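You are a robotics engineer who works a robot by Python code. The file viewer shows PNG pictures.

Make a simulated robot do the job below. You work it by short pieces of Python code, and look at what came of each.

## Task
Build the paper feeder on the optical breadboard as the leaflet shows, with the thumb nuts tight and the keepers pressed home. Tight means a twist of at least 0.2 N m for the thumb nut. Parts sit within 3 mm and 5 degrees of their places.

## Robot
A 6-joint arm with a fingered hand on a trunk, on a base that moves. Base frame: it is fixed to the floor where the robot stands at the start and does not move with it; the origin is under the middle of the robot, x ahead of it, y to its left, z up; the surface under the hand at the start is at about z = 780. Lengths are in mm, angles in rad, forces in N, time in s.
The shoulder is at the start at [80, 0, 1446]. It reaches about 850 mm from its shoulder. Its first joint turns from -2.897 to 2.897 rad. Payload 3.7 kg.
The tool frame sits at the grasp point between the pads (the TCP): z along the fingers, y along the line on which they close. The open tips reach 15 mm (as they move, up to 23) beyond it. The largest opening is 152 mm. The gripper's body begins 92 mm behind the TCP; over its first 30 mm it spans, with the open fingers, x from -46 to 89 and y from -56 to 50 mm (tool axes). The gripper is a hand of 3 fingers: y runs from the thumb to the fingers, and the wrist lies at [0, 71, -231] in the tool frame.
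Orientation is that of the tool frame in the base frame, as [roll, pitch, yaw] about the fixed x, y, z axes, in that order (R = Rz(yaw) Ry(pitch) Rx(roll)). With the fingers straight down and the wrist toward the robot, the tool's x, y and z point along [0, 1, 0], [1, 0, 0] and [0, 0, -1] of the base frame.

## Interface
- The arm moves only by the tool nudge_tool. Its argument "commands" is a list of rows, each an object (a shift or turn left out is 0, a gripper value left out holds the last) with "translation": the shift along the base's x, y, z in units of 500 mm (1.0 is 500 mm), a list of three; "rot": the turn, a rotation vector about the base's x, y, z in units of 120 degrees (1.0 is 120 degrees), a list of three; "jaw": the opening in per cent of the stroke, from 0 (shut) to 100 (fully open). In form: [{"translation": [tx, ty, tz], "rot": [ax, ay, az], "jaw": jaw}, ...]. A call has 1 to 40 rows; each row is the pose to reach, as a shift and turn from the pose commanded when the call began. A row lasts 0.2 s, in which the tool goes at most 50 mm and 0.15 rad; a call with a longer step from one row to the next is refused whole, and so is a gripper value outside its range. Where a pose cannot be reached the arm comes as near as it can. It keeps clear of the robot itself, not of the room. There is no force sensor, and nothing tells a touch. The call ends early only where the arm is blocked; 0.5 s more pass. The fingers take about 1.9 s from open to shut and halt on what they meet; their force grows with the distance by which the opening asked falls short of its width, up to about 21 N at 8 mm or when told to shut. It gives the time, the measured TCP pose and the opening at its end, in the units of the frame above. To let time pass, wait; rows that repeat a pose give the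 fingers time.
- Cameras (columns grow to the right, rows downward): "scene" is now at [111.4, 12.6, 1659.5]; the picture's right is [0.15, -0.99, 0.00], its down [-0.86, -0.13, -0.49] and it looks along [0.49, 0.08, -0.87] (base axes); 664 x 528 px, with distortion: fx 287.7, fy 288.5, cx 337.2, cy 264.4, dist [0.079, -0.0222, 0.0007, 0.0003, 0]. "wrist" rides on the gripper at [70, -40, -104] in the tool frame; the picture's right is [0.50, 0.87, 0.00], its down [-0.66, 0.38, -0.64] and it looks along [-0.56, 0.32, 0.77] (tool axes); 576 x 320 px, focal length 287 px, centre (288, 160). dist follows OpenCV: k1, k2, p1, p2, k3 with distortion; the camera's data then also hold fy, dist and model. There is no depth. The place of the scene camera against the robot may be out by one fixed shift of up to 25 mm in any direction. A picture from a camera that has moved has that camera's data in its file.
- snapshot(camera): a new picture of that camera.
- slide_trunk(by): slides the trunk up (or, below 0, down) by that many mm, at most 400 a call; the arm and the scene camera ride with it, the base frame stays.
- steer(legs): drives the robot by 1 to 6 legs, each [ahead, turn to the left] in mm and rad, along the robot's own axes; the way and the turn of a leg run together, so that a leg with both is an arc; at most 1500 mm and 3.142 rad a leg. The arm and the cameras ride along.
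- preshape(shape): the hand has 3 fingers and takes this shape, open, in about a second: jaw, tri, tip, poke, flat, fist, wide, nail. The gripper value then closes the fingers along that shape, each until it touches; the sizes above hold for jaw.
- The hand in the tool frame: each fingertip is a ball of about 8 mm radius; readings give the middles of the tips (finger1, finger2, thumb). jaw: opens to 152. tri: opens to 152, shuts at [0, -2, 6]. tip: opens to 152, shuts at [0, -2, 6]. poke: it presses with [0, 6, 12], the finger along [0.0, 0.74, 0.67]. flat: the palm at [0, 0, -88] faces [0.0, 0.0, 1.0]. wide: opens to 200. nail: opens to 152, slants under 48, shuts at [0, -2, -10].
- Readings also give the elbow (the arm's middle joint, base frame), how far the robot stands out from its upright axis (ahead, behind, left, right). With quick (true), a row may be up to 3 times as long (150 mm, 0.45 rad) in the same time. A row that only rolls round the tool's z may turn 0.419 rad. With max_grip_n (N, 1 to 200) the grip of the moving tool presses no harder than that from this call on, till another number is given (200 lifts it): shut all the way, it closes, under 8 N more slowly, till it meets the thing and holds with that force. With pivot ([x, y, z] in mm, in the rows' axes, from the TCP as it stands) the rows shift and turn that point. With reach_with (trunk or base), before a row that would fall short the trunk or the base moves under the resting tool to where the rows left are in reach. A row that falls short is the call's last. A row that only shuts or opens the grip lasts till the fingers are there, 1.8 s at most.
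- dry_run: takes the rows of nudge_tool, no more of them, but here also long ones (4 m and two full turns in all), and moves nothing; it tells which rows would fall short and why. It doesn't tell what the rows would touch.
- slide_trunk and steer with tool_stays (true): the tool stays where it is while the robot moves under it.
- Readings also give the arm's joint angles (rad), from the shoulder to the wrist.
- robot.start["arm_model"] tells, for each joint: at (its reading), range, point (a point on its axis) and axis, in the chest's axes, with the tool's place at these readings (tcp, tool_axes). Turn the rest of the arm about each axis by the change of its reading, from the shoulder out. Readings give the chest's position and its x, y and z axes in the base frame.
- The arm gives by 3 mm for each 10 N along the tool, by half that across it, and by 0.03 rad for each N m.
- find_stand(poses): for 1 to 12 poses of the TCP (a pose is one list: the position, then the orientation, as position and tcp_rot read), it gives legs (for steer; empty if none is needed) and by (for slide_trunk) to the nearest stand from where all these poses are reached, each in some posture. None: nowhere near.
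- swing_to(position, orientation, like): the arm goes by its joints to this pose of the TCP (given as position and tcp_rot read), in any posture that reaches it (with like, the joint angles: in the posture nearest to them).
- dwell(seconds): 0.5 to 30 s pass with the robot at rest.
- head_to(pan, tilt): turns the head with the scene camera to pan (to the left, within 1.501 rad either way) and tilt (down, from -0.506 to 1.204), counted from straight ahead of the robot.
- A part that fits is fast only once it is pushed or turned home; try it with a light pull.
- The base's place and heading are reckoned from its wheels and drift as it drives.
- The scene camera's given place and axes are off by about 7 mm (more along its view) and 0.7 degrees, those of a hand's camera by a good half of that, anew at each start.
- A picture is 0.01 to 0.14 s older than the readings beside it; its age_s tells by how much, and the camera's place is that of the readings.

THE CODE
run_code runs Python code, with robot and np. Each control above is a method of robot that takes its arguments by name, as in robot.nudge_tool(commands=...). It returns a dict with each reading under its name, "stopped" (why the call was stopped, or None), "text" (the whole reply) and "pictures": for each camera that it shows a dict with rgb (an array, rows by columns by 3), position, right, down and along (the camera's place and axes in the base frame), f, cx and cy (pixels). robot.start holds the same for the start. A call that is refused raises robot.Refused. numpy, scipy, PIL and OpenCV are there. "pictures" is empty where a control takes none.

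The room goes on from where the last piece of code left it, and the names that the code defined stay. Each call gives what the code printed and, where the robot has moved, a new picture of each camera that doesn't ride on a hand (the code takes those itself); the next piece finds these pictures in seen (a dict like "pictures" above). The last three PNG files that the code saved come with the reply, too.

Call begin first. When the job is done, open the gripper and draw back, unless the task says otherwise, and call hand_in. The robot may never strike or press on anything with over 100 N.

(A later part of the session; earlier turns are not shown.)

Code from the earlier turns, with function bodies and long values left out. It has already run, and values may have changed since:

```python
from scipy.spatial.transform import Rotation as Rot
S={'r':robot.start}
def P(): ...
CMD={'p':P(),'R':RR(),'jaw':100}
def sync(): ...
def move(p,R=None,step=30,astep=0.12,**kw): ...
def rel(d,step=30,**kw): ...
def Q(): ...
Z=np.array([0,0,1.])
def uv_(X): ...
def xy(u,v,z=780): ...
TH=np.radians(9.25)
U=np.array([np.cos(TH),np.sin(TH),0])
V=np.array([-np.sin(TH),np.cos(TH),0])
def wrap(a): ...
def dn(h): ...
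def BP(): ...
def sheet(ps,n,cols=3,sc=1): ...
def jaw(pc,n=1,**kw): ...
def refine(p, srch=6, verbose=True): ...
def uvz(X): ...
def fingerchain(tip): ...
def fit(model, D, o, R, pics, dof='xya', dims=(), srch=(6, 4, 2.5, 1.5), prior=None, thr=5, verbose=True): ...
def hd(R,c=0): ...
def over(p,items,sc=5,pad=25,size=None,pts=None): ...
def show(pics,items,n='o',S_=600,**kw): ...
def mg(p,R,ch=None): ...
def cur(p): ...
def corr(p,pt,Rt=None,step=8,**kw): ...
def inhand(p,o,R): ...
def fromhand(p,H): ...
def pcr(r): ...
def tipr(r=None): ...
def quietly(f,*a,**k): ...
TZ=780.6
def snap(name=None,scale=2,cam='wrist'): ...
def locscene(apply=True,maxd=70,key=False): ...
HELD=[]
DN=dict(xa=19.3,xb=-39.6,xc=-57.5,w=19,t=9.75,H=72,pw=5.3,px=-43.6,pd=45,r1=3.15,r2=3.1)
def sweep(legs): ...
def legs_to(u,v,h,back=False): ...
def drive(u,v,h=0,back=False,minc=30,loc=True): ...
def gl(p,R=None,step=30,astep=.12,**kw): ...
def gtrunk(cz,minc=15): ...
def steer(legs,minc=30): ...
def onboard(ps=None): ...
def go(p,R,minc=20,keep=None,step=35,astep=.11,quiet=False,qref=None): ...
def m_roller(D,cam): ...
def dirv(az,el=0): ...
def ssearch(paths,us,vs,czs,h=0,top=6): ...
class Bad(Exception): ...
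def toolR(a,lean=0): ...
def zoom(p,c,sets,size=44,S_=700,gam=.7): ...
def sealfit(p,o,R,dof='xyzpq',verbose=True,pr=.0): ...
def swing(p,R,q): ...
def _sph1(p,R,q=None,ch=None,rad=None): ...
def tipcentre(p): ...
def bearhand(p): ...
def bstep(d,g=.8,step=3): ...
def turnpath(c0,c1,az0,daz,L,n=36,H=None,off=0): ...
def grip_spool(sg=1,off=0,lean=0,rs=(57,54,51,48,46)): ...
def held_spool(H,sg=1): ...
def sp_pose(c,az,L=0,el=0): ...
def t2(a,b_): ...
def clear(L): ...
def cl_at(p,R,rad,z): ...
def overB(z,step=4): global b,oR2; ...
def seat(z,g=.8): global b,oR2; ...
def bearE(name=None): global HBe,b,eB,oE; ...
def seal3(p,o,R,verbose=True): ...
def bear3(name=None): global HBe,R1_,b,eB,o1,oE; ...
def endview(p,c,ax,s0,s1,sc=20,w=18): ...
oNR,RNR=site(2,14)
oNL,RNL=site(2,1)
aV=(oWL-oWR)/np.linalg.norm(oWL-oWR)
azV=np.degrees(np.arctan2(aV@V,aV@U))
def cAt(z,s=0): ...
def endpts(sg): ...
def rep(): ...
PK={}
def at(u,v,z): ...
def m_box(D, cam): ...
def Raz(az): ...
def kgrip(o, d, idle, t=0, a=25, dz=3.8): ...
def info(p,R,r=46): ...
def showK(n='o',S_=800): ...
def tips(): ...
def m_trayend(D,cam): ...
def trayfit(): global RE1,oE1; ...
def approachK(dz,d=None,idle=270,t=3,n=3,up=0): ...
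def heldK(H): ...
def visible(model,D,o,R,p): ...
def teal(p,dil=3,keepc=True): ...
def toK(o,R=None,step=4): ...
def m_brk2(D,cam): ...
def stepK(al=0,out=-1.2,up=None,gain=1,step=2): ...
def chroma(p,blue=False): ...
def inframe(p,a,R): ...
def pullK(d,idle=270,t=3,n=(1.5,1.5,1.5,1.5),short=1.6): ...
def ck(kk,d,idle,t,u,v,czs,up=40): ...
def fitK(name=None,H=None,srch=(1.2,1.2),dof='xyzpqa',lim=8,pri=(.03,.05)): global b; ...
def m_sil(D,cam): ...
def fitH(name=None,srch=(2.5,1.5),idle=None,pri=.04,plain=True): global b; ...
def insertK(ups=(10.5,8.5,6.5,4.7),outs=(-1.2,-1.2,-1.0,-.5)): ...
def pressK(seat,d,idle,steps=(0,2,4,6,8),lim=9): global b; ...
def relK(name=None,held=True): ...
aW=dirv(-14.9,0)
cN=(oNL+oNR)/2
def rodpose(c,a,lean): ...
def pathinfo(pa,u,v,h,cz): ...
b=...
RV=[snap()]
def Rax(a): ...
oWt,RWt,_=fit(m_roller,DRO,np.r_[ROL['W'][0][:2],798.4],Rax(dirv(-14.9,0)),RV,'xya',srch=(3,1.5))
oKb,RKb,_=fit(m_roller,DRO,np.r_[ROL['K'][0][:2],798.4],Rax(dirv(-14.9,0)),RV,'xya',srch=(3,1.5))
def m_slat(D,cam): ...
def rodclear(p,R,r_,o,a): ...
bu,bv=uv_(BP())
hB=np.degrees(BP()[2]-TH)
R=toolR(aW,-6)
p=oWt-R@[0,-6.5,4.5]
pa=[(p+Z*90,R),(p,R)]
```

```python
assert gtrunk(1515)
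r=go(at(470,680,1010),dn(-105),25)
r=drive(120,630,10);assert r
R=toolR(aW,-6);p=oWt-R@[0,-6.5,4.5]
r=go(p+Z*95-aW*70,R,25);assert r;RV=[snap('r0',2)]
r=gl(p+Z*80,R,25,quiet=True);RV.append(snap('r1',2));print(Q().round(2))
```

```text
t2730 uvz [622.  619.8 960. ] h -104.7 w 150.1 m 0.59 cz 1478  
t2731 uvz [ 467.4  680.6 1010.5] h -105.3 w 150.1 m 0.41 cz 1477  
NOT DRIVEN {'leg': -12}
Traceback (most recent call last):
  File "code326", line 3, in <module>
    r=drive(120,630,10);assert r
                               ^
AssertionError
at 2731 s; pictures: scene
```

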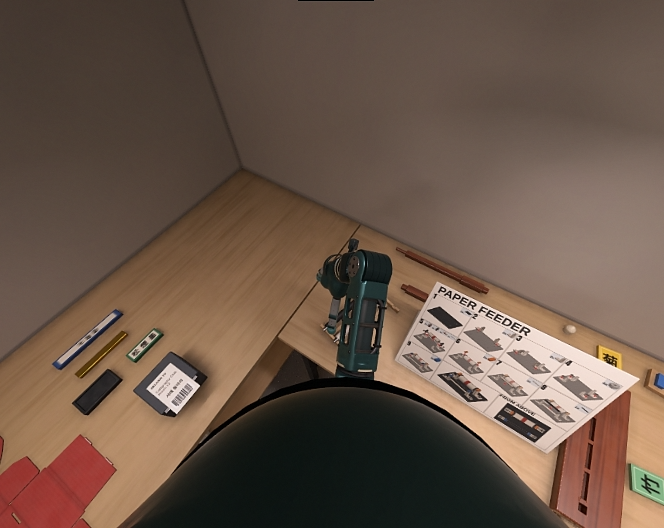

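```python
assert gtrunk(1440)
RO=dict(o=oWt.copy(),R=Rax(aW),D=dict(L=235.5,B=206,R=11,r=5),H=None)
def fitR(name=None,H=None,srch=(3,1.5,1.5),dof='xyzpqa',pri=(.1,.1),lim=6,ref=True):
    global b
    b=snap(name);b=refine(b,verbose=False) if ref else b;b['mask']=teal(b,3,False)
    o,R=(RO['o'],RO['R']) if H is None else fromhand(b,H)
    o_,R_,_=quietly(fit,m_roller,RO['D'],o,R,[b],dof,srch=srch,prior=np.array([pri[0]]*3+[pri[1]]*3),thr=4)
    if np.linalg.norm(o_-o)>lim: raise Bad('roller fit jumped %s'%(o_-o))
    RO['o'],RO['R']=o_,R_;RO['H']=inhand(b,o_,R_);a=R_[:,2];ah=RO['H'][1][:,2]*np.sign(RO['H'][1][0,2])
    print('roller',uvz(o_).round(2),'az %.2f el %.2f'%(hd(R_,2),np.degrees(np.arcsin(a[2]))),'inhand',RO['H'][0].round(1),np.degrees(ah[1:]).round(1),'lag',(uvz(cur(b)[0])-uvz(CMD['p'])).round(1))
def showR(n='o',S_=900): show([b],[(m_roller,RO['D'],RO['o'],RO['R'])],n,S_)
def rgrip(lean,c=(0,-7.4,4.5),sg=-1):
    a=RO['R'][:,2]*[1,1,0];R=toolR(a*sg,lean);return RO['o']-R@np.array(c),R
p_,R_=rgrip(6)
r=go(p_+Z*75+aW*75,R_,25);assert r;RV=[snap()]
gl(p_+Z*50,R_,20,quiet=True);RV.append(snap())
for p in RV: p['mask']=teal(p,3,False)
o,R,_=fit(m_roller,RO['D'],RO['o'],RO['R'],RV,'xyza',srch=(4,2.5,1.5,1.5));RO.update(o=o,R=R)
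o,R,_=fit(m_roller,RO['D'],oKb,Rax(aW),RV,'xyza',srch=(4,2.5,1.5,1.5))
jaw(pcr(28),2)
sheet([over(p,[(m_roller,RO['D'],RO['o'],RO['R']),(m_roller,RO['D'],o,R)],900) for p in RV],'o',2)
```

```text
t2732 uvz [468.9 679.1 972.8] h -105.3 w 150.1 m 0.42 cz 1444  
t2734 uvz [601.3 619.6 877.5] h -105.1 w 150.1 m 0.71 cz 1444  
fit n [140, 83] med 0.4 uvz [529.68 643.65 799.01] yaw 75.4 zax [ 0.996 -0.093  0.   ] {}
fit n [115, 81] med 0.48 uvz [543.69 692.25 799.84] yaw 75.45 zax [ 0.996 -0.092  0.   ] {}
at 2738 s; pictures: scene, o.png
```

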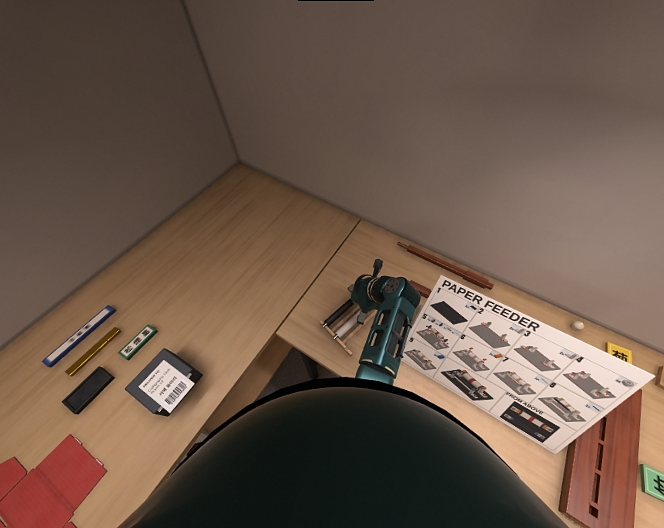

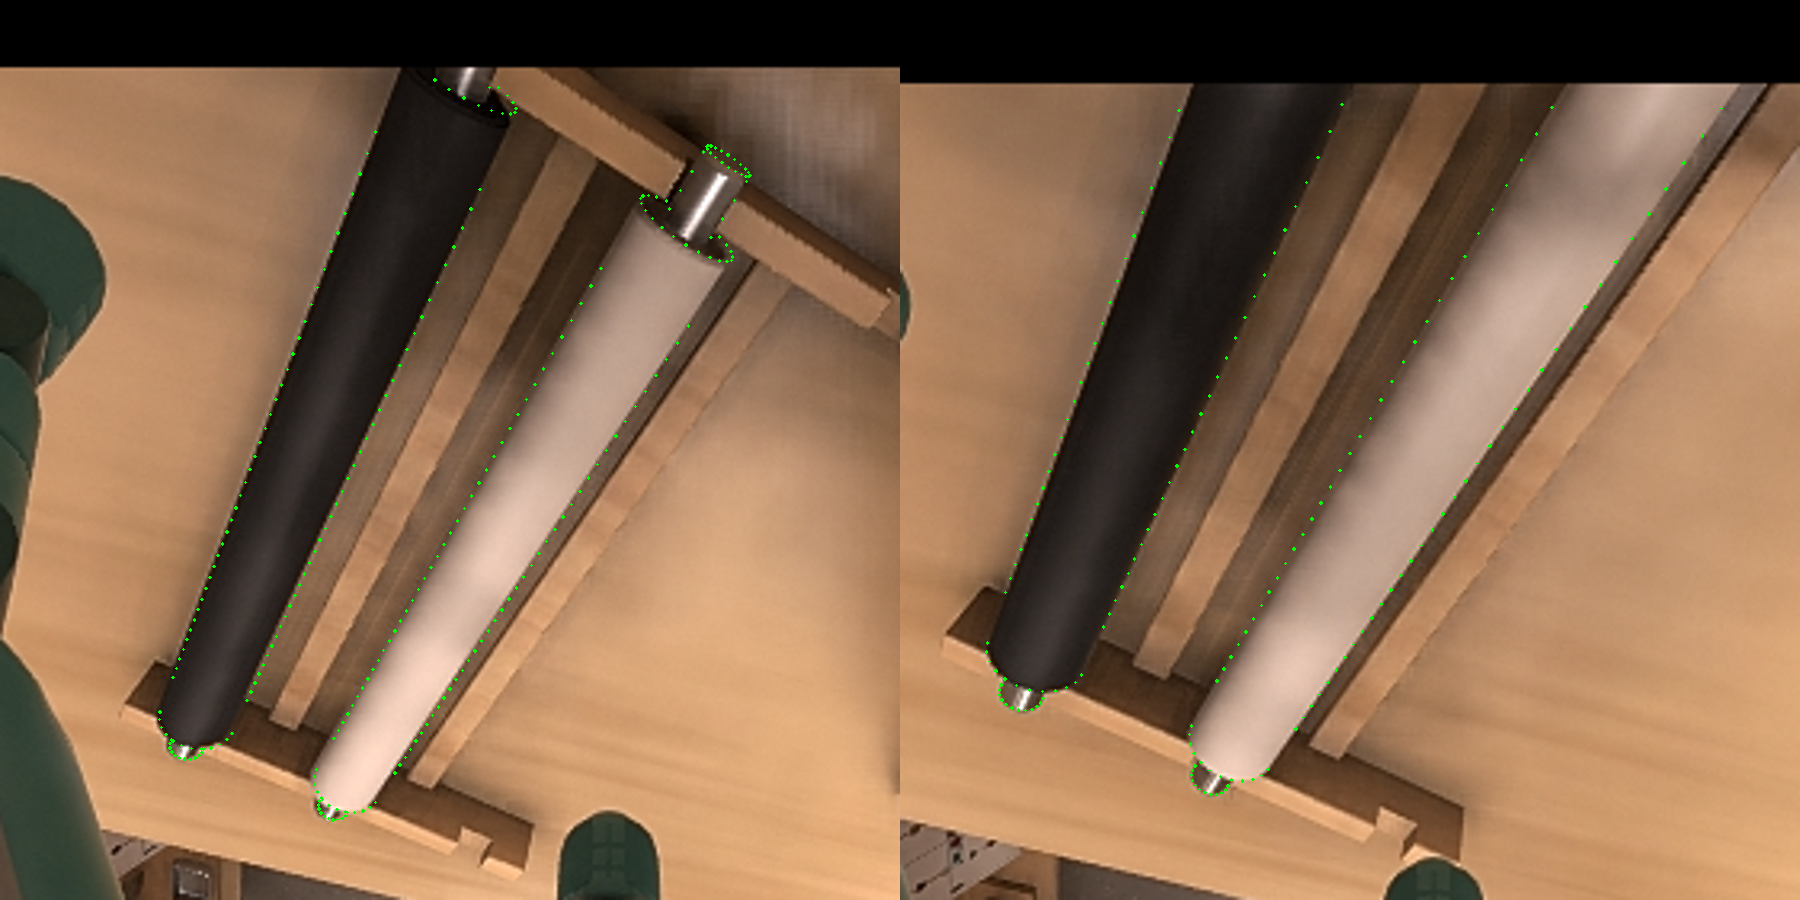

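```python
RO['o'][2]=798.6;oC0=RO['o'].copy();print(tipr())
fitR(dof='xya',ref=False)
p_,R_=rgrip(6);corr(b,p_+Z*22,R_,8,quiet=True);fitR(dof='xya',ref=False)
p_,R_=rgrip(6);corr(b,p_+Z*8,R_,5,quiet=True);fitR(dof='xya',ref=False)
p_,R_=rgrip(6);corr(b,p_,R_,3,quiet=True);fitR('w0',dof='xya',ref=False);print(np.round(S['r']['fingertips'],1).tolist(),(RO['o']-oC0)@aW);showR()
```

```text
[[28.4, 6.5], [27.9, 6.3], [28.3, 5.3]]
roller [528.85 643.89 798.6 ] az -14.73 el 0.00 inhand [-1.   0.9 54.8] [-0.1  0.1] lag [-0.2  2.5  1.1]
roller [529.14 643.28 798.6 ] az -14.74 el 0.00 inhand [-0.  -6.  25.2] [0.2 0.1] lag [-0.2  1.1 -0.2]
roller [527.88 644.97 798.6 ] az -14.73 el 0.00 inhand [-1.5 -6.4 13.7] [ 0.2 -0.4] lag [0.1 2.4 1. ]
roller [527.53 643.65 798.6 ] az -14.70 el 0.00 inhand [ 0.2 -7.8  4.9] [-0.4  0. ] lag [-0.5  0.6  1.3]
[[24.5, 14.4, 6.5], [-24.3, 13.7, 6.3], [0.2, -28.3, 5.3]] -2.0716479697696797
at 2741 s; pictures: scene, w0.png, o.png
```

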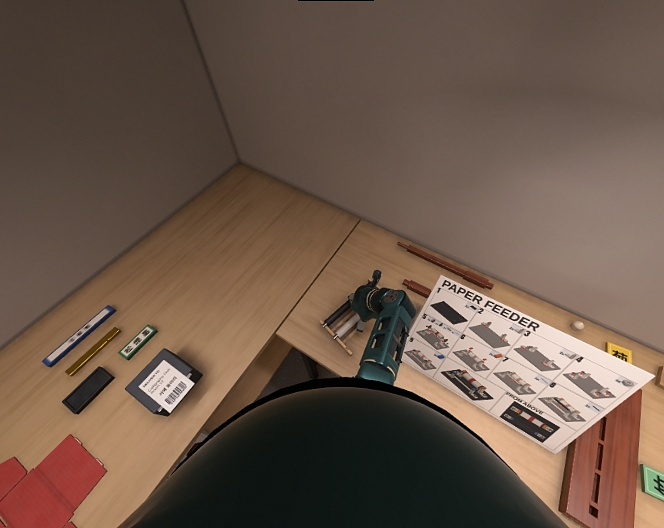

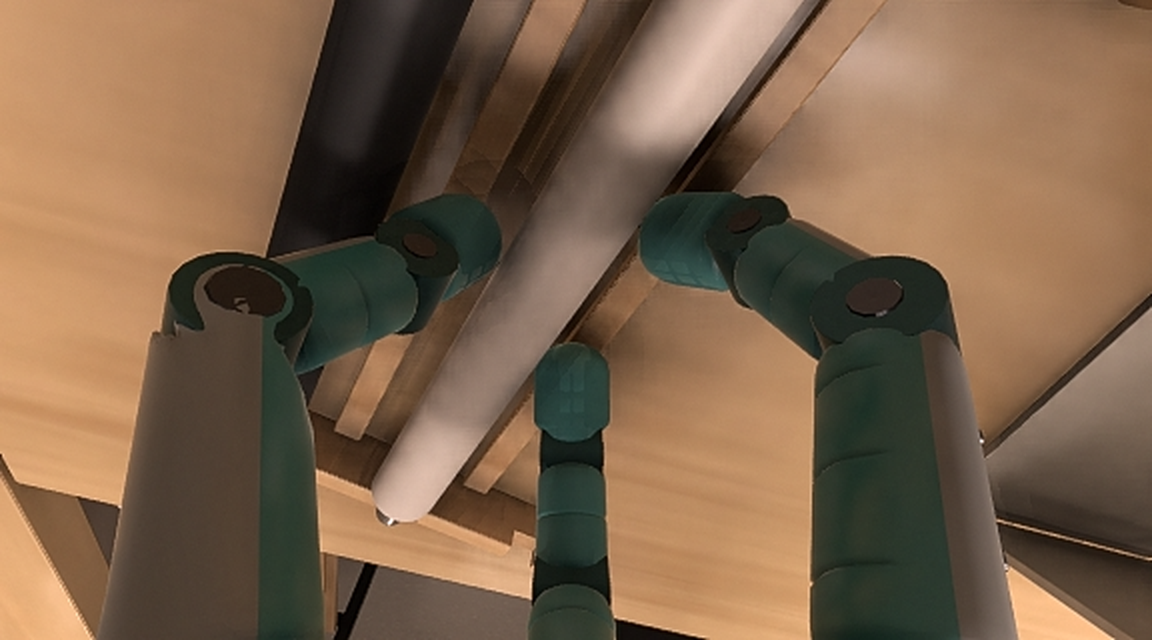

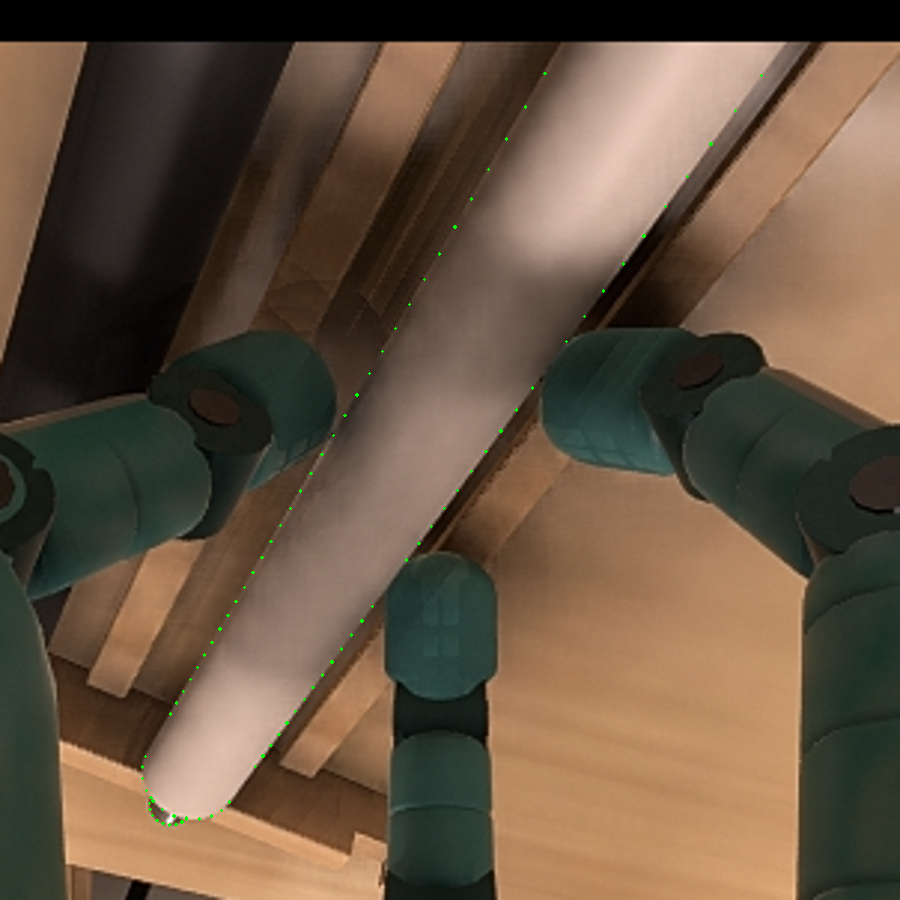

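```python
rel(aW*1.5-Z*.8,2,quiet=True);fitR(dof='xya',ref=False)
for r_ in(25.5,23.5,21.5):
    jaw(pcr(r_),2);print(np.round(S['r']['fingertips'],1).tolist());fitR(ref=False)
rel(Z*5,2,quiet=True);fitR(H=RO['H'],ref=False)
rel(Z*8,3,quiet=True);fitR('w0',H=RO['H'],ref=False);print(np.round(S['r']['fingertips'],1).tolist());showR()
```

```text
roller [530.48 643.72 798.6 ] az -14.69 el 0.00 inhand [ 1.1 -8.   3.8] [-0.4 -0.1] lag [0.1 1.3 1. ]
[[22.3, 12.5, 5.6], [-21.7, 13.2, 5.1], [0.1, -26.3, 6.9]]
roller [530.86 642.2  799.49] az -14.84 el -0.03 inhand [ 1.3 -6.8  3.2] [-0.3  0.2] lag [0.5 1.  1.4]
[[18.1, 10.9, 4.7], [-18.2, 11.0, 4.8], [-0.3, -24.2, 5.6]]
roller [530.75 642.64 800.71] az -14.70 el 0.06 inhand [ 1.3 -6.8  1.1] [-0.4 -0. ] lag [0.5 1.7 0.6]
[[15.4, 9.4, 3.8], [-16.5, 9.6, 3.6], [0.5, -24.0, 7.3]]
roller [529.47 643.24 799.06] az -14.78 el 0.01 inhand [ 0.7 -7.6  1.2] [-0.3  0. ] lag [-0.4  1.3 -1.1]
roller [530.36 642.74 805.13] az -14.82 el 0.12 inhand [ 1.  -7.6  1.3] [-0.2 -0.1] lag [0.2 0.9 0.1]
roller [530.01 644.53 813.69] az -14.84 el -0.11 inhand [ 0.3 -7.5  1.6] [-0.3  0.1] lag [0.5 2.6 1. ]
[[16.3, 8.6, 3.5], [-16.5, 9.6, 3.6], [-0.5, -24.2, 6.5]]
at 2747 s; pictures: scene, w0.png, o.png
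```

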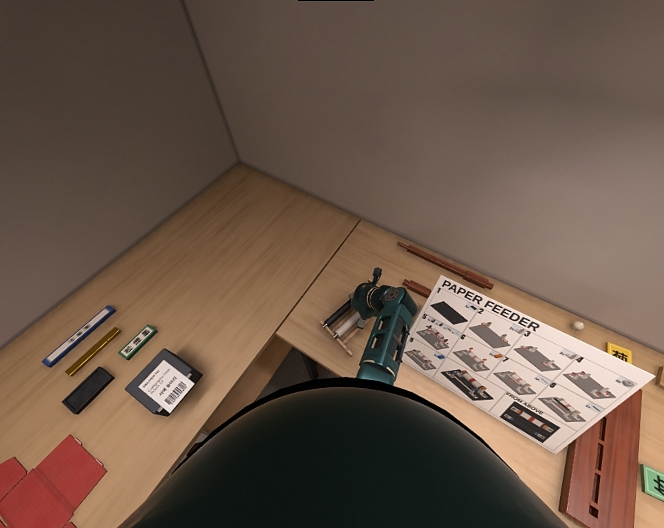

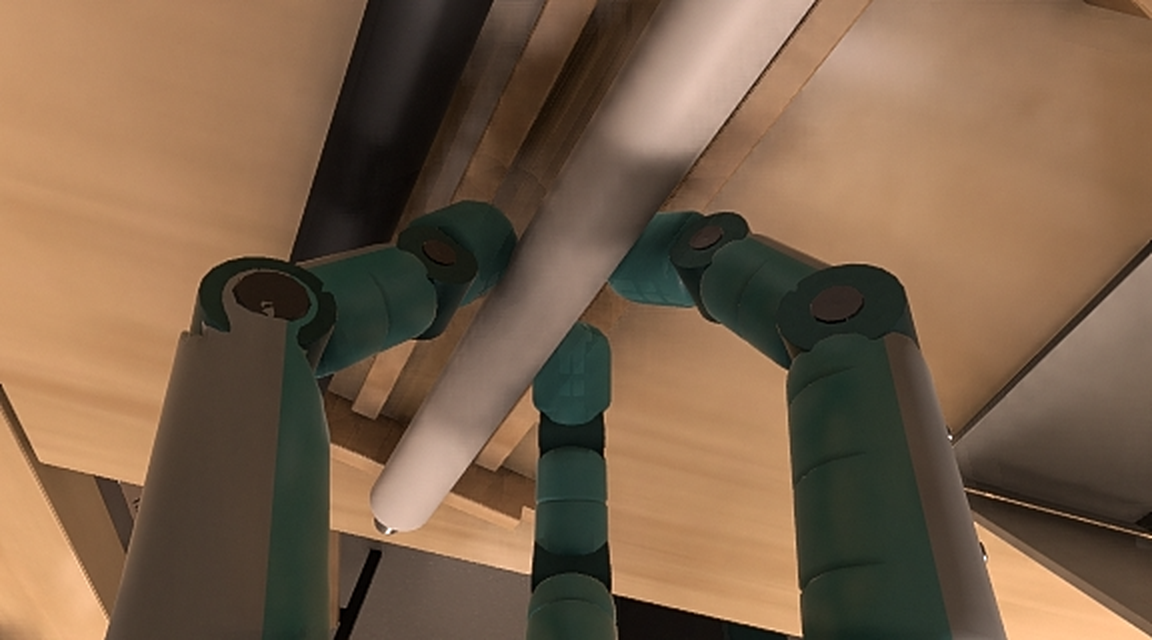

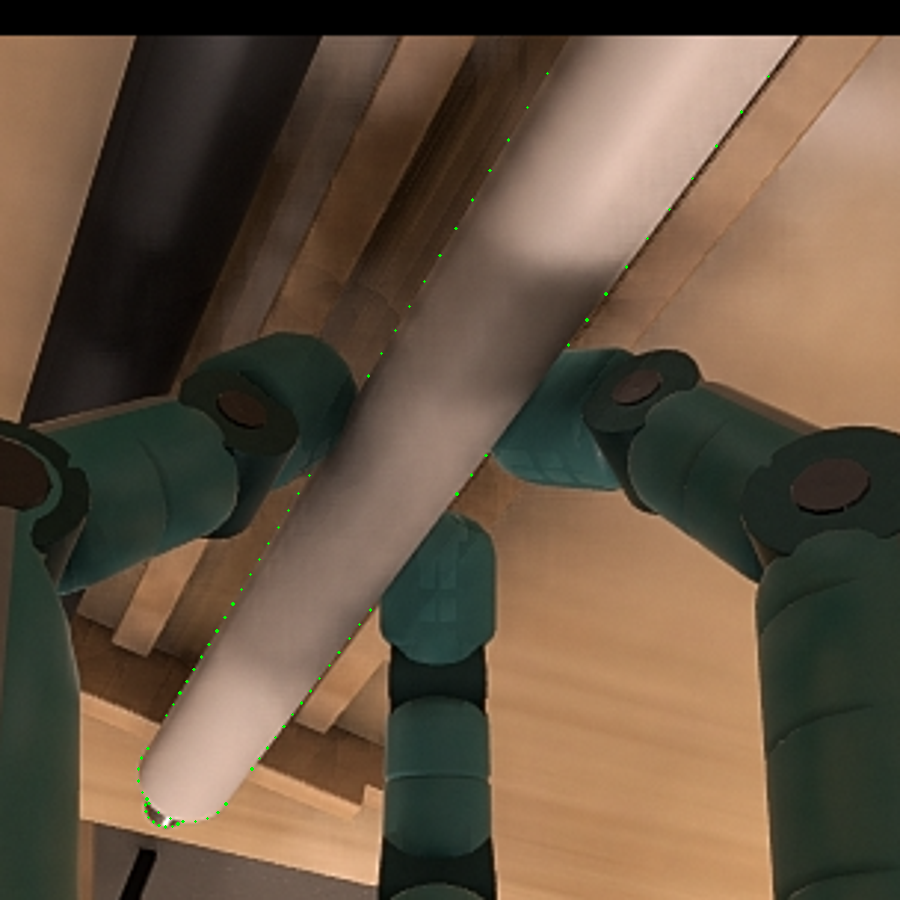

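```python
def heldR(H): HELD[:]=[(H[0]+H[1]@[0,0,z],11.5) for z in np.linspace(-92,92,9)]+[(H[0]+H[1]@[0,0,z],6) for z in(-112,112)]
heldR(RO['H']);HRo=RO['H']
rel(Z*100,12,quiet=True);fitR(H=HRo,ref=False)
bu,bv=uv_(BP());hB=np.degrees(BP()[2]-TH)
pc_=at(bu,bv,965)+dirv(hB,0)*430
assert gl(pc_,dn(hB-135),15,.06,minc=20)
assert gtrunk(1478);fitR(H=HRo,ref=False)
legs=legs_to(70,-110,-45,False);print(legs,sweep(legs))
legs=legs_to(70,-110,-45,True);print(legs,sweep(legs))
```

```text
roller [529.16 643.2  913.01] az -14.89 el -0.35 inhand [ 0.1 -7.4  2. ] [-0.2  0.4] lag [-0.1  1.3  0.7]
t2751 uvz [451.2 675.2 965.2] h -103.5 w 29.0 m 0.41 cz 1445  
t2752 uvz [452.6 675.2 997.4] h -103.5 w 29.0 m 0.41 cz 1476  
roller [454.13 682.46 995.28] az -13.33 el -0.48 inhand [-0.2 -7.4  2.1] [-0.2  0.4] lag [0. 0. 0.]
[[0, -2.1488451921619975], [558.8453983136396, 0], [0, 0.8141504002687476]] {'leaf': -4, 'strut': 54}
[[0, 0.992747461427796], [-558.8453983136396, 0], [0, -2.3274422533210455]] {'leaf': 39, 'strut': 71, 'spool': 86}
at 2752 s; pictures: scene
```

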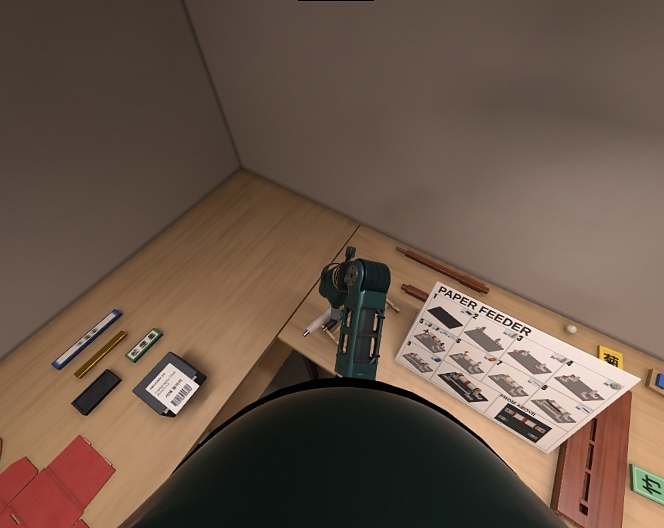

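```python
def legs_via(back,u,v,h):
    x,y,a=BP();x-=back*np.cos(a);y-=back*np.sin(a);t=xy(u,v);az=np.arctan2(t[1]-y,t[0]-x)
    return [[-back,0],[0,wrap(az-a)],[float(np.hypot(t[0]-x,t[1]-y)),0],[0,wrap(TH+np.radians(h)-az)]]
legs=legs_via(110,70,-110,-45);print(legs,sweep(legs))
if steer(legs,40):
    locscene();print(uv_(BP()),np.degrees(BP()[2]-TH),uvz(P()));fitR('w0',H=RO['H'],ref=False)
```

```text
[[-110, 0], [0, np.float64(-1.9661829353186824)], [507.1800640189684, 0], [0, np.float64(0.6314881434254325)]] {'leaf': 77, 'strut': 74}
loc: inl 192 / 544 vspan -980.0 285.0 shift [5.5 0. ] turn -0.79
[ 85.537 -99.348] -43.167133301111875 [ 401.947 -396.161  997.9  ]
roller [ 408.99 -397.78  994.74] az -88.17 el -1.22 inhand [ 1.9 -7.   3.1] [0.3 1. ] lag [ 0.  -0.1  0. ]
at 2763 s; pictures: scene, w0.png
```

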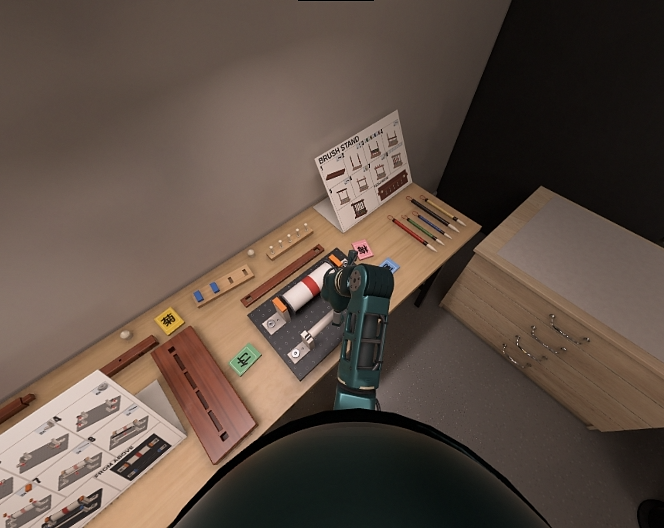

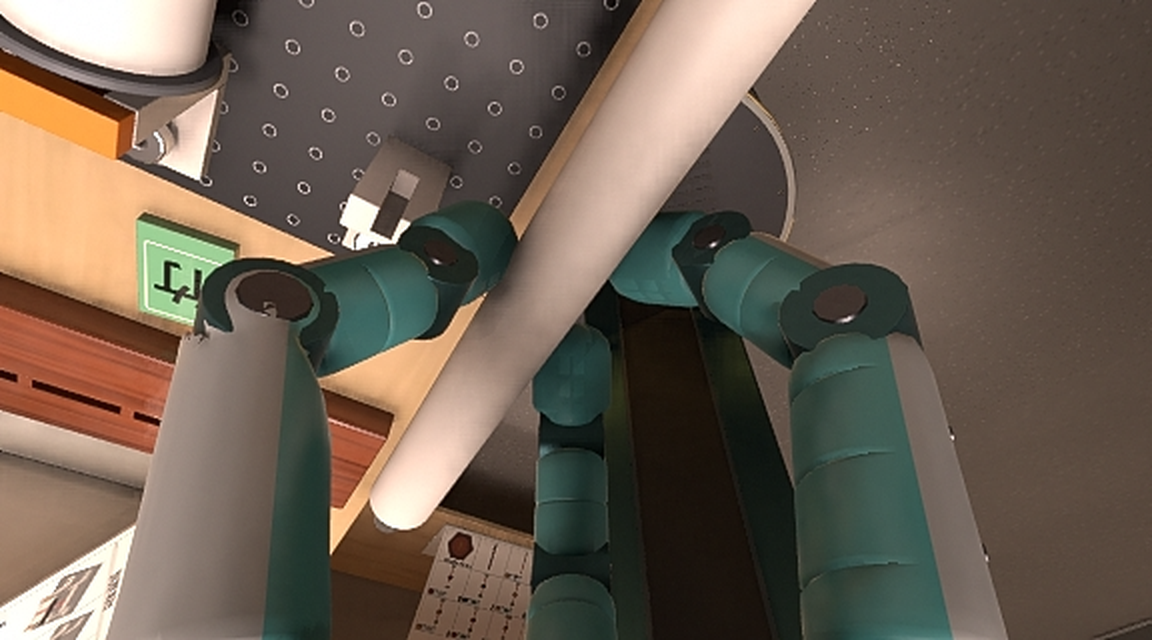

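```python
RO['H']=HRo=(np.array([.7,-7.5,1.6]),HRo[1])
def rollpose(c,az,el=0,lean=0,H=None):
    H=H or RO['H'];a=dirv(az,el);ah=H[1][:,2]*-np.sign(H[1][0,2]);Rt=toolR(a,lean);Rt=Rot.from_rotvec(np.cross(Rt@ah,a)).as_matrix()@Rt;return c-Rt@H[0],Rt
TOPN=cN[2]+DN['H']
p_,R_=rollpose(np.r_[cN[:2],TOPN+70],azV)
assert gl(p_,R_,15,.06,minc=15)
b=onboard([snap('w0',2)]);sync();fitR(H=HRo)
oB_,RB_,_=fit(m_brk2,DN,oNL,RNL,[b],'xya',srch=(2.5,1.5,1.5));print(uvz(oNL),hd(RNL))
oB2,RB2,_=fit(m_brk2,DN,oNR,RNR,[PK['R'],PK['R2']],'xya',srch=(2.5,1.5,1.5));print(uvz(oNR),hd(RNR))
show([b],[(m_brk2,DN,oB_,RB_)],'o',900)
```

```text
t2764 uvz [ 442.3 -416.5  941.6] h -179.8 w 28.0 m 0.66 cz 1476  
board shift [ 3.3 -2.1  0.1] 0.17 rings [18] med 0.04
roller [ 446.51 -413.59  937.45] az -89.72 el -0.06 inhand [-0.5 -7.4  2.3] [-0.3  0.2] lag [ 0.1  0.  -1.8]
fit n [42] med 0.17 uvz [ 447.79 -253.1   798.6 ] yaw 89.77 zax [0. 0. 1.] {}
[ 447.401 -253.214  798.604] 90.55705100628538
fit n [140, 137] med 0.13 uvz [ 450.82 -578.28  798.6 ] yaw -89.86 zax [0. 0. 1.] {}
[ 450.561 -578.198  798.604] -89.44294899371462
at 2764 s; pictures: scene, w0.png, o.png
```

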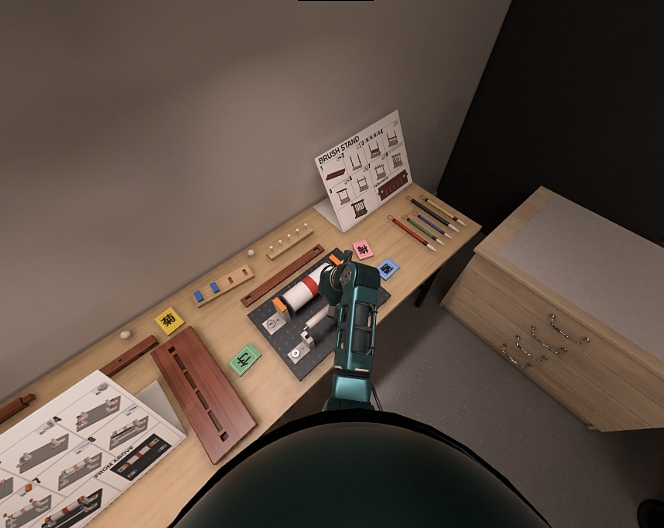

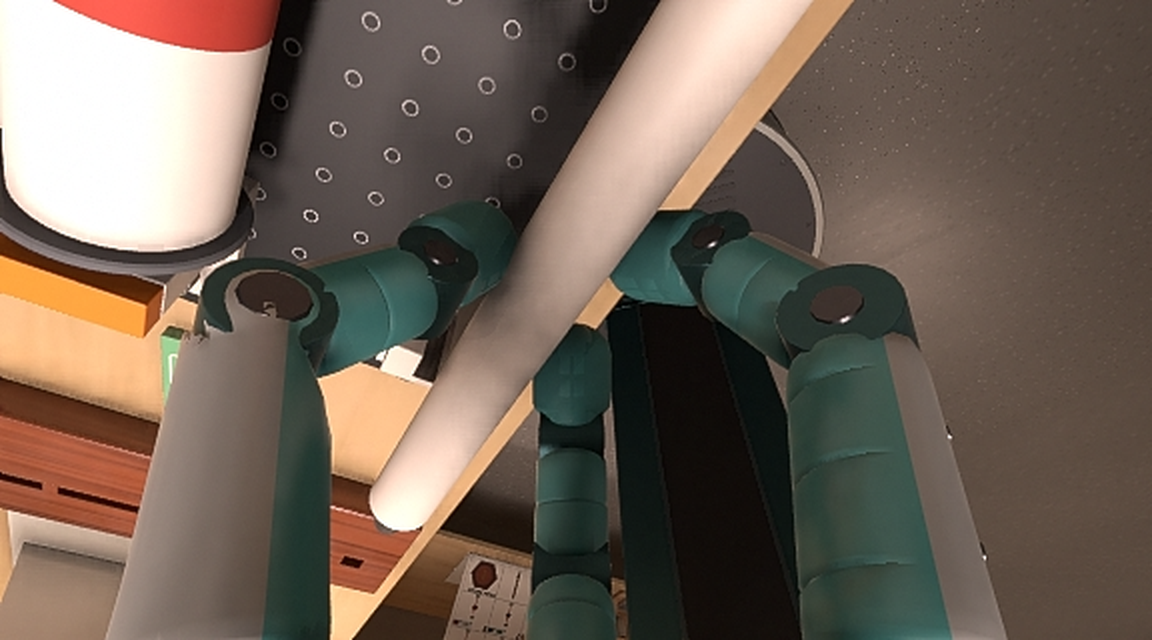

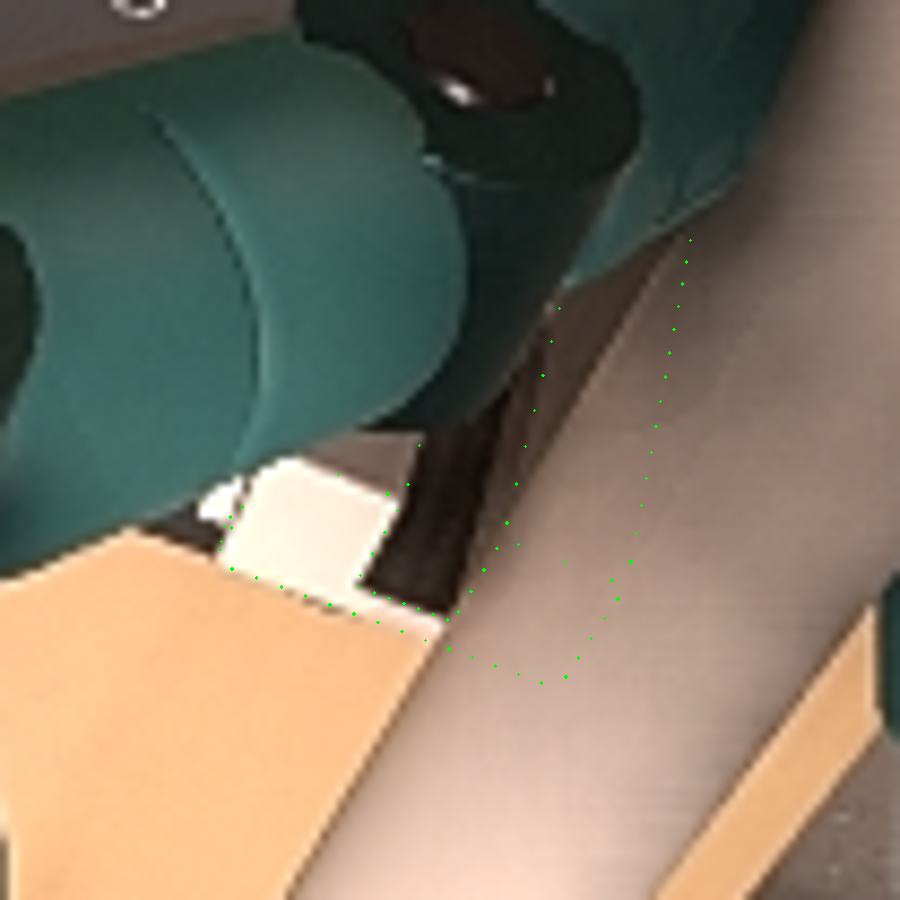

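```python
NB={'L':(oB_,RB_),'R':(oB2,RB2)}
sL=oB_+RB_@[-50.5,0,0]+U*.1;sR=oB2+RB2@[-50.5,0,0];cS_=(sL+sR)/2;aS=(sL-sR)/np.linalg.norm(sL-sR);azS=np.degrees(np.arctan2(aS@V,aS@U));lS=np.cross(aS,Z);print(uvz(cS_),azS)
def fitRH(name=None):
    # roller in the hand: keep its depth in the grip fixed, fit the rest
    global b
    b=refine(snap(name),verbose=False);b['mask']=teal(b,3,False);a,Rt=cur(b);q=inframe(b,a,Rt)
    o_,R_,_=quietly(fit,m_roller,RO['D'],*RO['H'],[q],'xypqa',srch=(3,1.5,1.2),prior=np.array([.1]*6),thr=4)
    RO['H']=(o_,R_);RO['o'],RO['R']=fromhand(b,RO['H']);ax=RO['R'][:,2]*np.sign(RO['R'][:,2]@aS);d=RO['o']-cS_;RO['a']=ax
    ah=R_[:,2]*np.sign(R_[0,2]);RO['e']=np.array([d@lS,d@aS,RO['o'][2]-TOPN])
    print('lat %.2f ax %.2f up %.2f | L lat %.2f up %.2f | R lat %.2f up %.2f | el %.2f'%(*RO['e'],(d+ax*112)@lS,(RO['o']+ax*112)[2]-TOPN,(d-ax*112)@lS,(RO['o']-ax*112)[2]-TOPN,np.degrees(np.arcsin(ax[2]))),'inhand',o_.round(1),np.degrees(ah[1:]).round(1),'lag',(uvz(a)-uvz(CMD['p'])).round(1))
def toR(ax_,up,el,lat=0,step=3,rot=True,gain=1):
    tgt=np.r_[cS_[:2],TOPN+up]+aS*ax_+lS*lat;dR=Rot.from_rotvec(np.cross(RO['a'],dirv(azS,el))*gain).as_matrix() if rot else np.eye(3)
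    return move(RO['o']+(tgt-RO['o'])*[gain,gain,1]+dR@(CMD['p']-RO['o']),dR@CMD['R'],step,.02,quiet=True)
RO['H']=HRo;fitRH()
toR(-2,22,-3,step=6);fitRH();toR(-2,13.5,-3);fitRH('w0')
def viewL(n='o'): sheet([zoom(b,sL+Z*DN['H'],[],70,900,.8)],n,1)
viewL()
```

```text
[ 449.195 -415.69   798.604] 90.76925115271194
lat -2.47 ax 0.64 up 69.06 | L lat -1.47 up 69.31 | R lat -3.47 up 68.80 | el 0.13 inhand [ 1.  -7.6  1.6] [-0.2  0.2] lag [ 0.1  0.  -1.8]
lat 0.70 ax -2.30 up 22.50 | L lat 1.22 up 15.99 | R lat 0.18 up 29.02 | el -3.33 inhand [ 1.1 -7.6  1.6] [-0.2 -0.2] lag [ 0.8 -0.2 -1.3]
lat 0.55 ax -1.40 up 13.68 | L lat 0.10 up 7.11 | R lat 1.01 up 20.26 | el -3.37 inhand [ 1.  -7.5  1.6] [-0.2 -0.3] lag [ 1.4  0.3 -1.1]
at 2768 s; pictures: scene, w0.png, o.png
```

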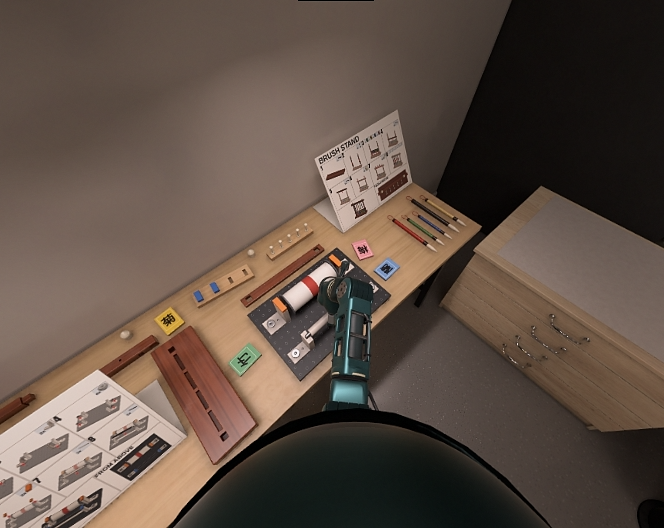

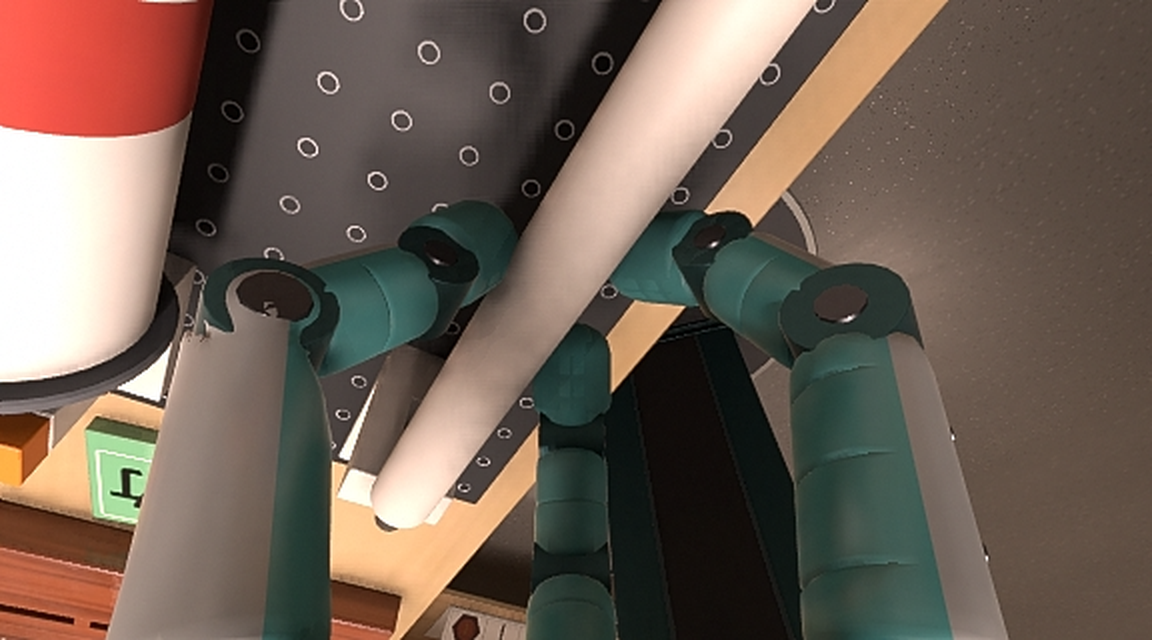

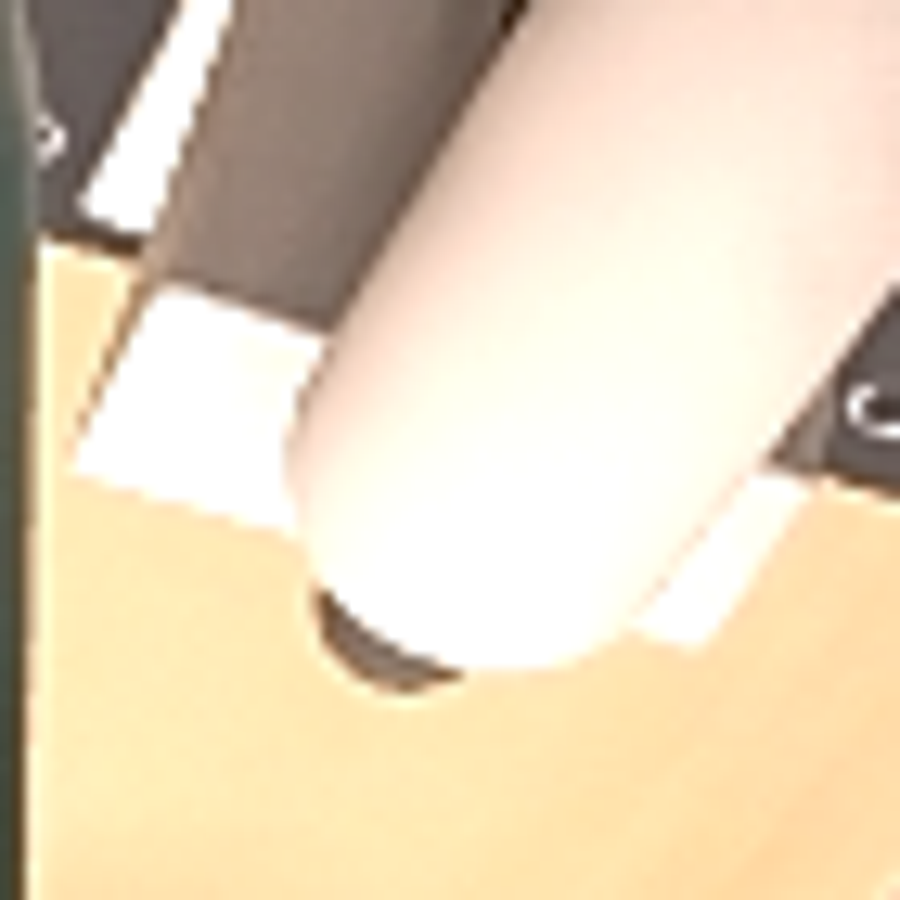

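```python
rel(-Z*3-aS*.6-lS*.4,1.5,quiet=True);fitRH()
rel(-Z*3.5,1.5,quiet=True);fitRH()
assert abs(RO['H'][1][2,2]-HRo[1][2,2])<.012
for k in range(4):
    rel(aS*1.2,1,quiet=True);fitRH()
    if k>1 and RO['e'][1]>2.2: break
```

```text
lat -0.46 ax -1.63 up 10.44 | L lat -1.00 up 3.77 | R lat 0.07 up 17.11 | el -3.42 inhand [ 0.8 -7.5  1.6] [-0.2 -0.3] lag [ 0.8  0.5 -1.4]
lat -0.28 ax -1.82 up 7.21 | L lat -0.55 up 0.86 | R lat -0.01 up 13.56 | el -3.25 inhand [ 0.7 -7.6  1.6] [-0.1 -0.2] lag [ 0.9  0.2 -1.1]
lat 0.02 ax -1.06 up 7.69 | L lat -0.44 up 1.25 | R lat 0.48 up 14.13 | el -3.30 inhand [ 1.  -7.6  1.6] [-0.2 -0.2] lag [ 1.3  0.  -0.6]
lat 0.02 ax 0.68 up 6.93 | L lat -0.41 up 0.39 | R lat 0.45 up 13.46 | el -3.34 inhand [ 0.8 -7.6  1.6] [-0.2 -0.3] lag [ 1.3  0.3 -1.4]
lat -0.41 ax 0.68 up 6.98 | L lat -0.43 up 0.42 | R lat -0.39 up 13.55 | el -3.36 inhand [ 1.4 -7.6  1.6] [ 0.  -0.2] lag [ 0.8 -0.2 -1.4]
lat 0.24 ax 0.61 up 6.32 | L lat -0.39 up 0.38 | R lat 0.86 up 12.25 | el -3.04 inhand [ 1.5 -7.6  1.6] [-0.3  0.1] lag [ 1.5 -1.4 -2. ]
at 2772 s; pictures: scene
```

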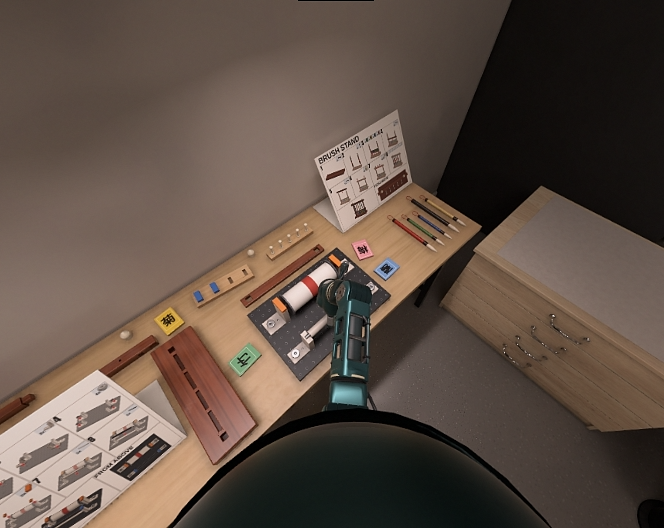

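```python
rel(-aS*2.4-lS*.4,1,quiet=True);fitRH()
for up,el in((3,-2.0),(0,-1.0),(-3,0)):
    toR(-.3,up,el,lat=-.1,step=1.2,gain=.9);fitRH()
    ah=RO['H'][1][:,2]*np.sign(RO['H'][1][0,2])
    if abs(np.degrees(ah[2]))>1.0 or (cur(b)[0]-CMD['p'])[2]>.5: print('CONTACT');break
```

```text
lat -0.84 ax 0.59 up 6.68 | L lat -0.47 up 0.53 | R lat -1.21 up 12.83 | el -3.15 inhand [ 0.9 -7.6  1.6] [ 0.2 -0.1] lag [ 0.8  0.4 -1.6]
lat 0.26 ax 0.02 up 3.60 | L lat -0.43 up -0.61 | R lat 0.95 up 7.81 | el -2.15 inhand [ 0.8 -7.6  1.6] [-0.1 -0.2] lag [ 1.2  0.6 -1. ]
lat -0.33 ax -0.32 up -0.30 | L lat -0.49 up -2.55 | R lat -0.18 up 1.96 | el -1.15 inhand [ 0.8 -7.6  1.6] [-0.3 -0.2] lag [ 0.9  0.5 -1.4]
lat -0.14 ax -0.43 up -3.24 | L lat -0.16 up -3.73 | R lat -0.12 up -2.74 | el -0.25 inhand [ 0.7 -7.6  1.6] [-0.3 -0.3] lag [ 0.9  0.3 -1.6]
at 2776 s; pictures: scene
```

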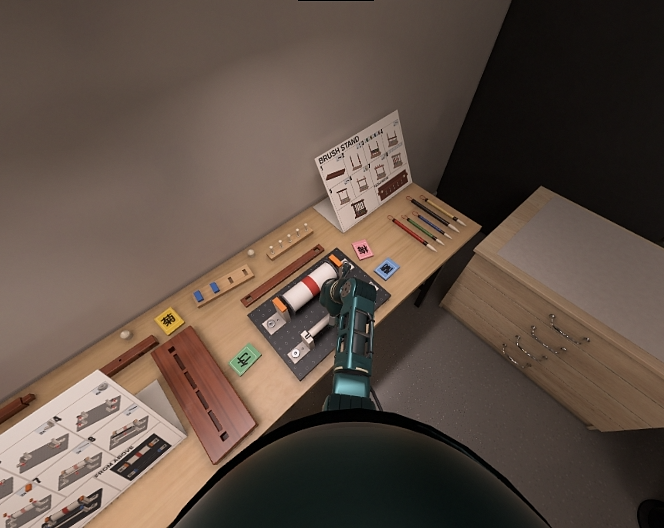

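```python
def downR(ups):
    for up in ups:
        u0=RO['e'][2];toR(-.4,up,0,lat=-.1,step=2.5,rot=False,gain=.6);fitRH()
        ah=RO['H'][1][:,2]*np.sign(RO['H'][1][0,2])
        if abs(np.degrees(ah[2]))>1.2 or RO['e'][2]>up+1.2: print('CONTACT');return
downR((-11,-20,-29,-35,-38,-40,-42))
snap('w0',2)
```

```text
lat -0.28 ax 0.09 up -10.58 | L lat -0.50 up -11.25 | R lat -0.06 up -9.92 | el -0.34 inhand [ 0.6 -7.6  1.6] [-0.4 -0.3] lag [ 0.7  0.7 -1.1]
lat -0.08 ax -0.17 up -19.77 | L lat -0.11 up -20.27 | R lat -0.04 up -19.27 | el -0.25 inhand [ 0.6 -7.6  1.6] [-0.3 -0.3] lag [ 0.8  0.7 -0.9]
lat 0.31 ax -0.31 up -29.57 | L lat 0.20 up -29.45 | R lat 0.41 up -29.69 | el 0.06 inhand [ 0.7 -7.3  1.6] [-0.3  0.1] lag [ 1.5  0.9 -1.5]
lat 0.28 ax -0.51 up -35.08 | L lat 0.18 up -35.22 | R lat 0.38 up -34.94 | el -0.07 inhand [ 0.8 -7.4  1.6] [-0.3 -0. ] lag [ 1.6  0.8 -1.6]
lat 0.13 ax 0.45 up -36.07 | L lat -0.01 up -36.61 | R lat 0.27 up -35.53 | el -0.28 inhand [-0.5 -7.2  1.6] [-0.3 -0.2] lag [1.9 0.4 0.4]
CONTACT
at 2781 s; pictures: scene, w0.png
```

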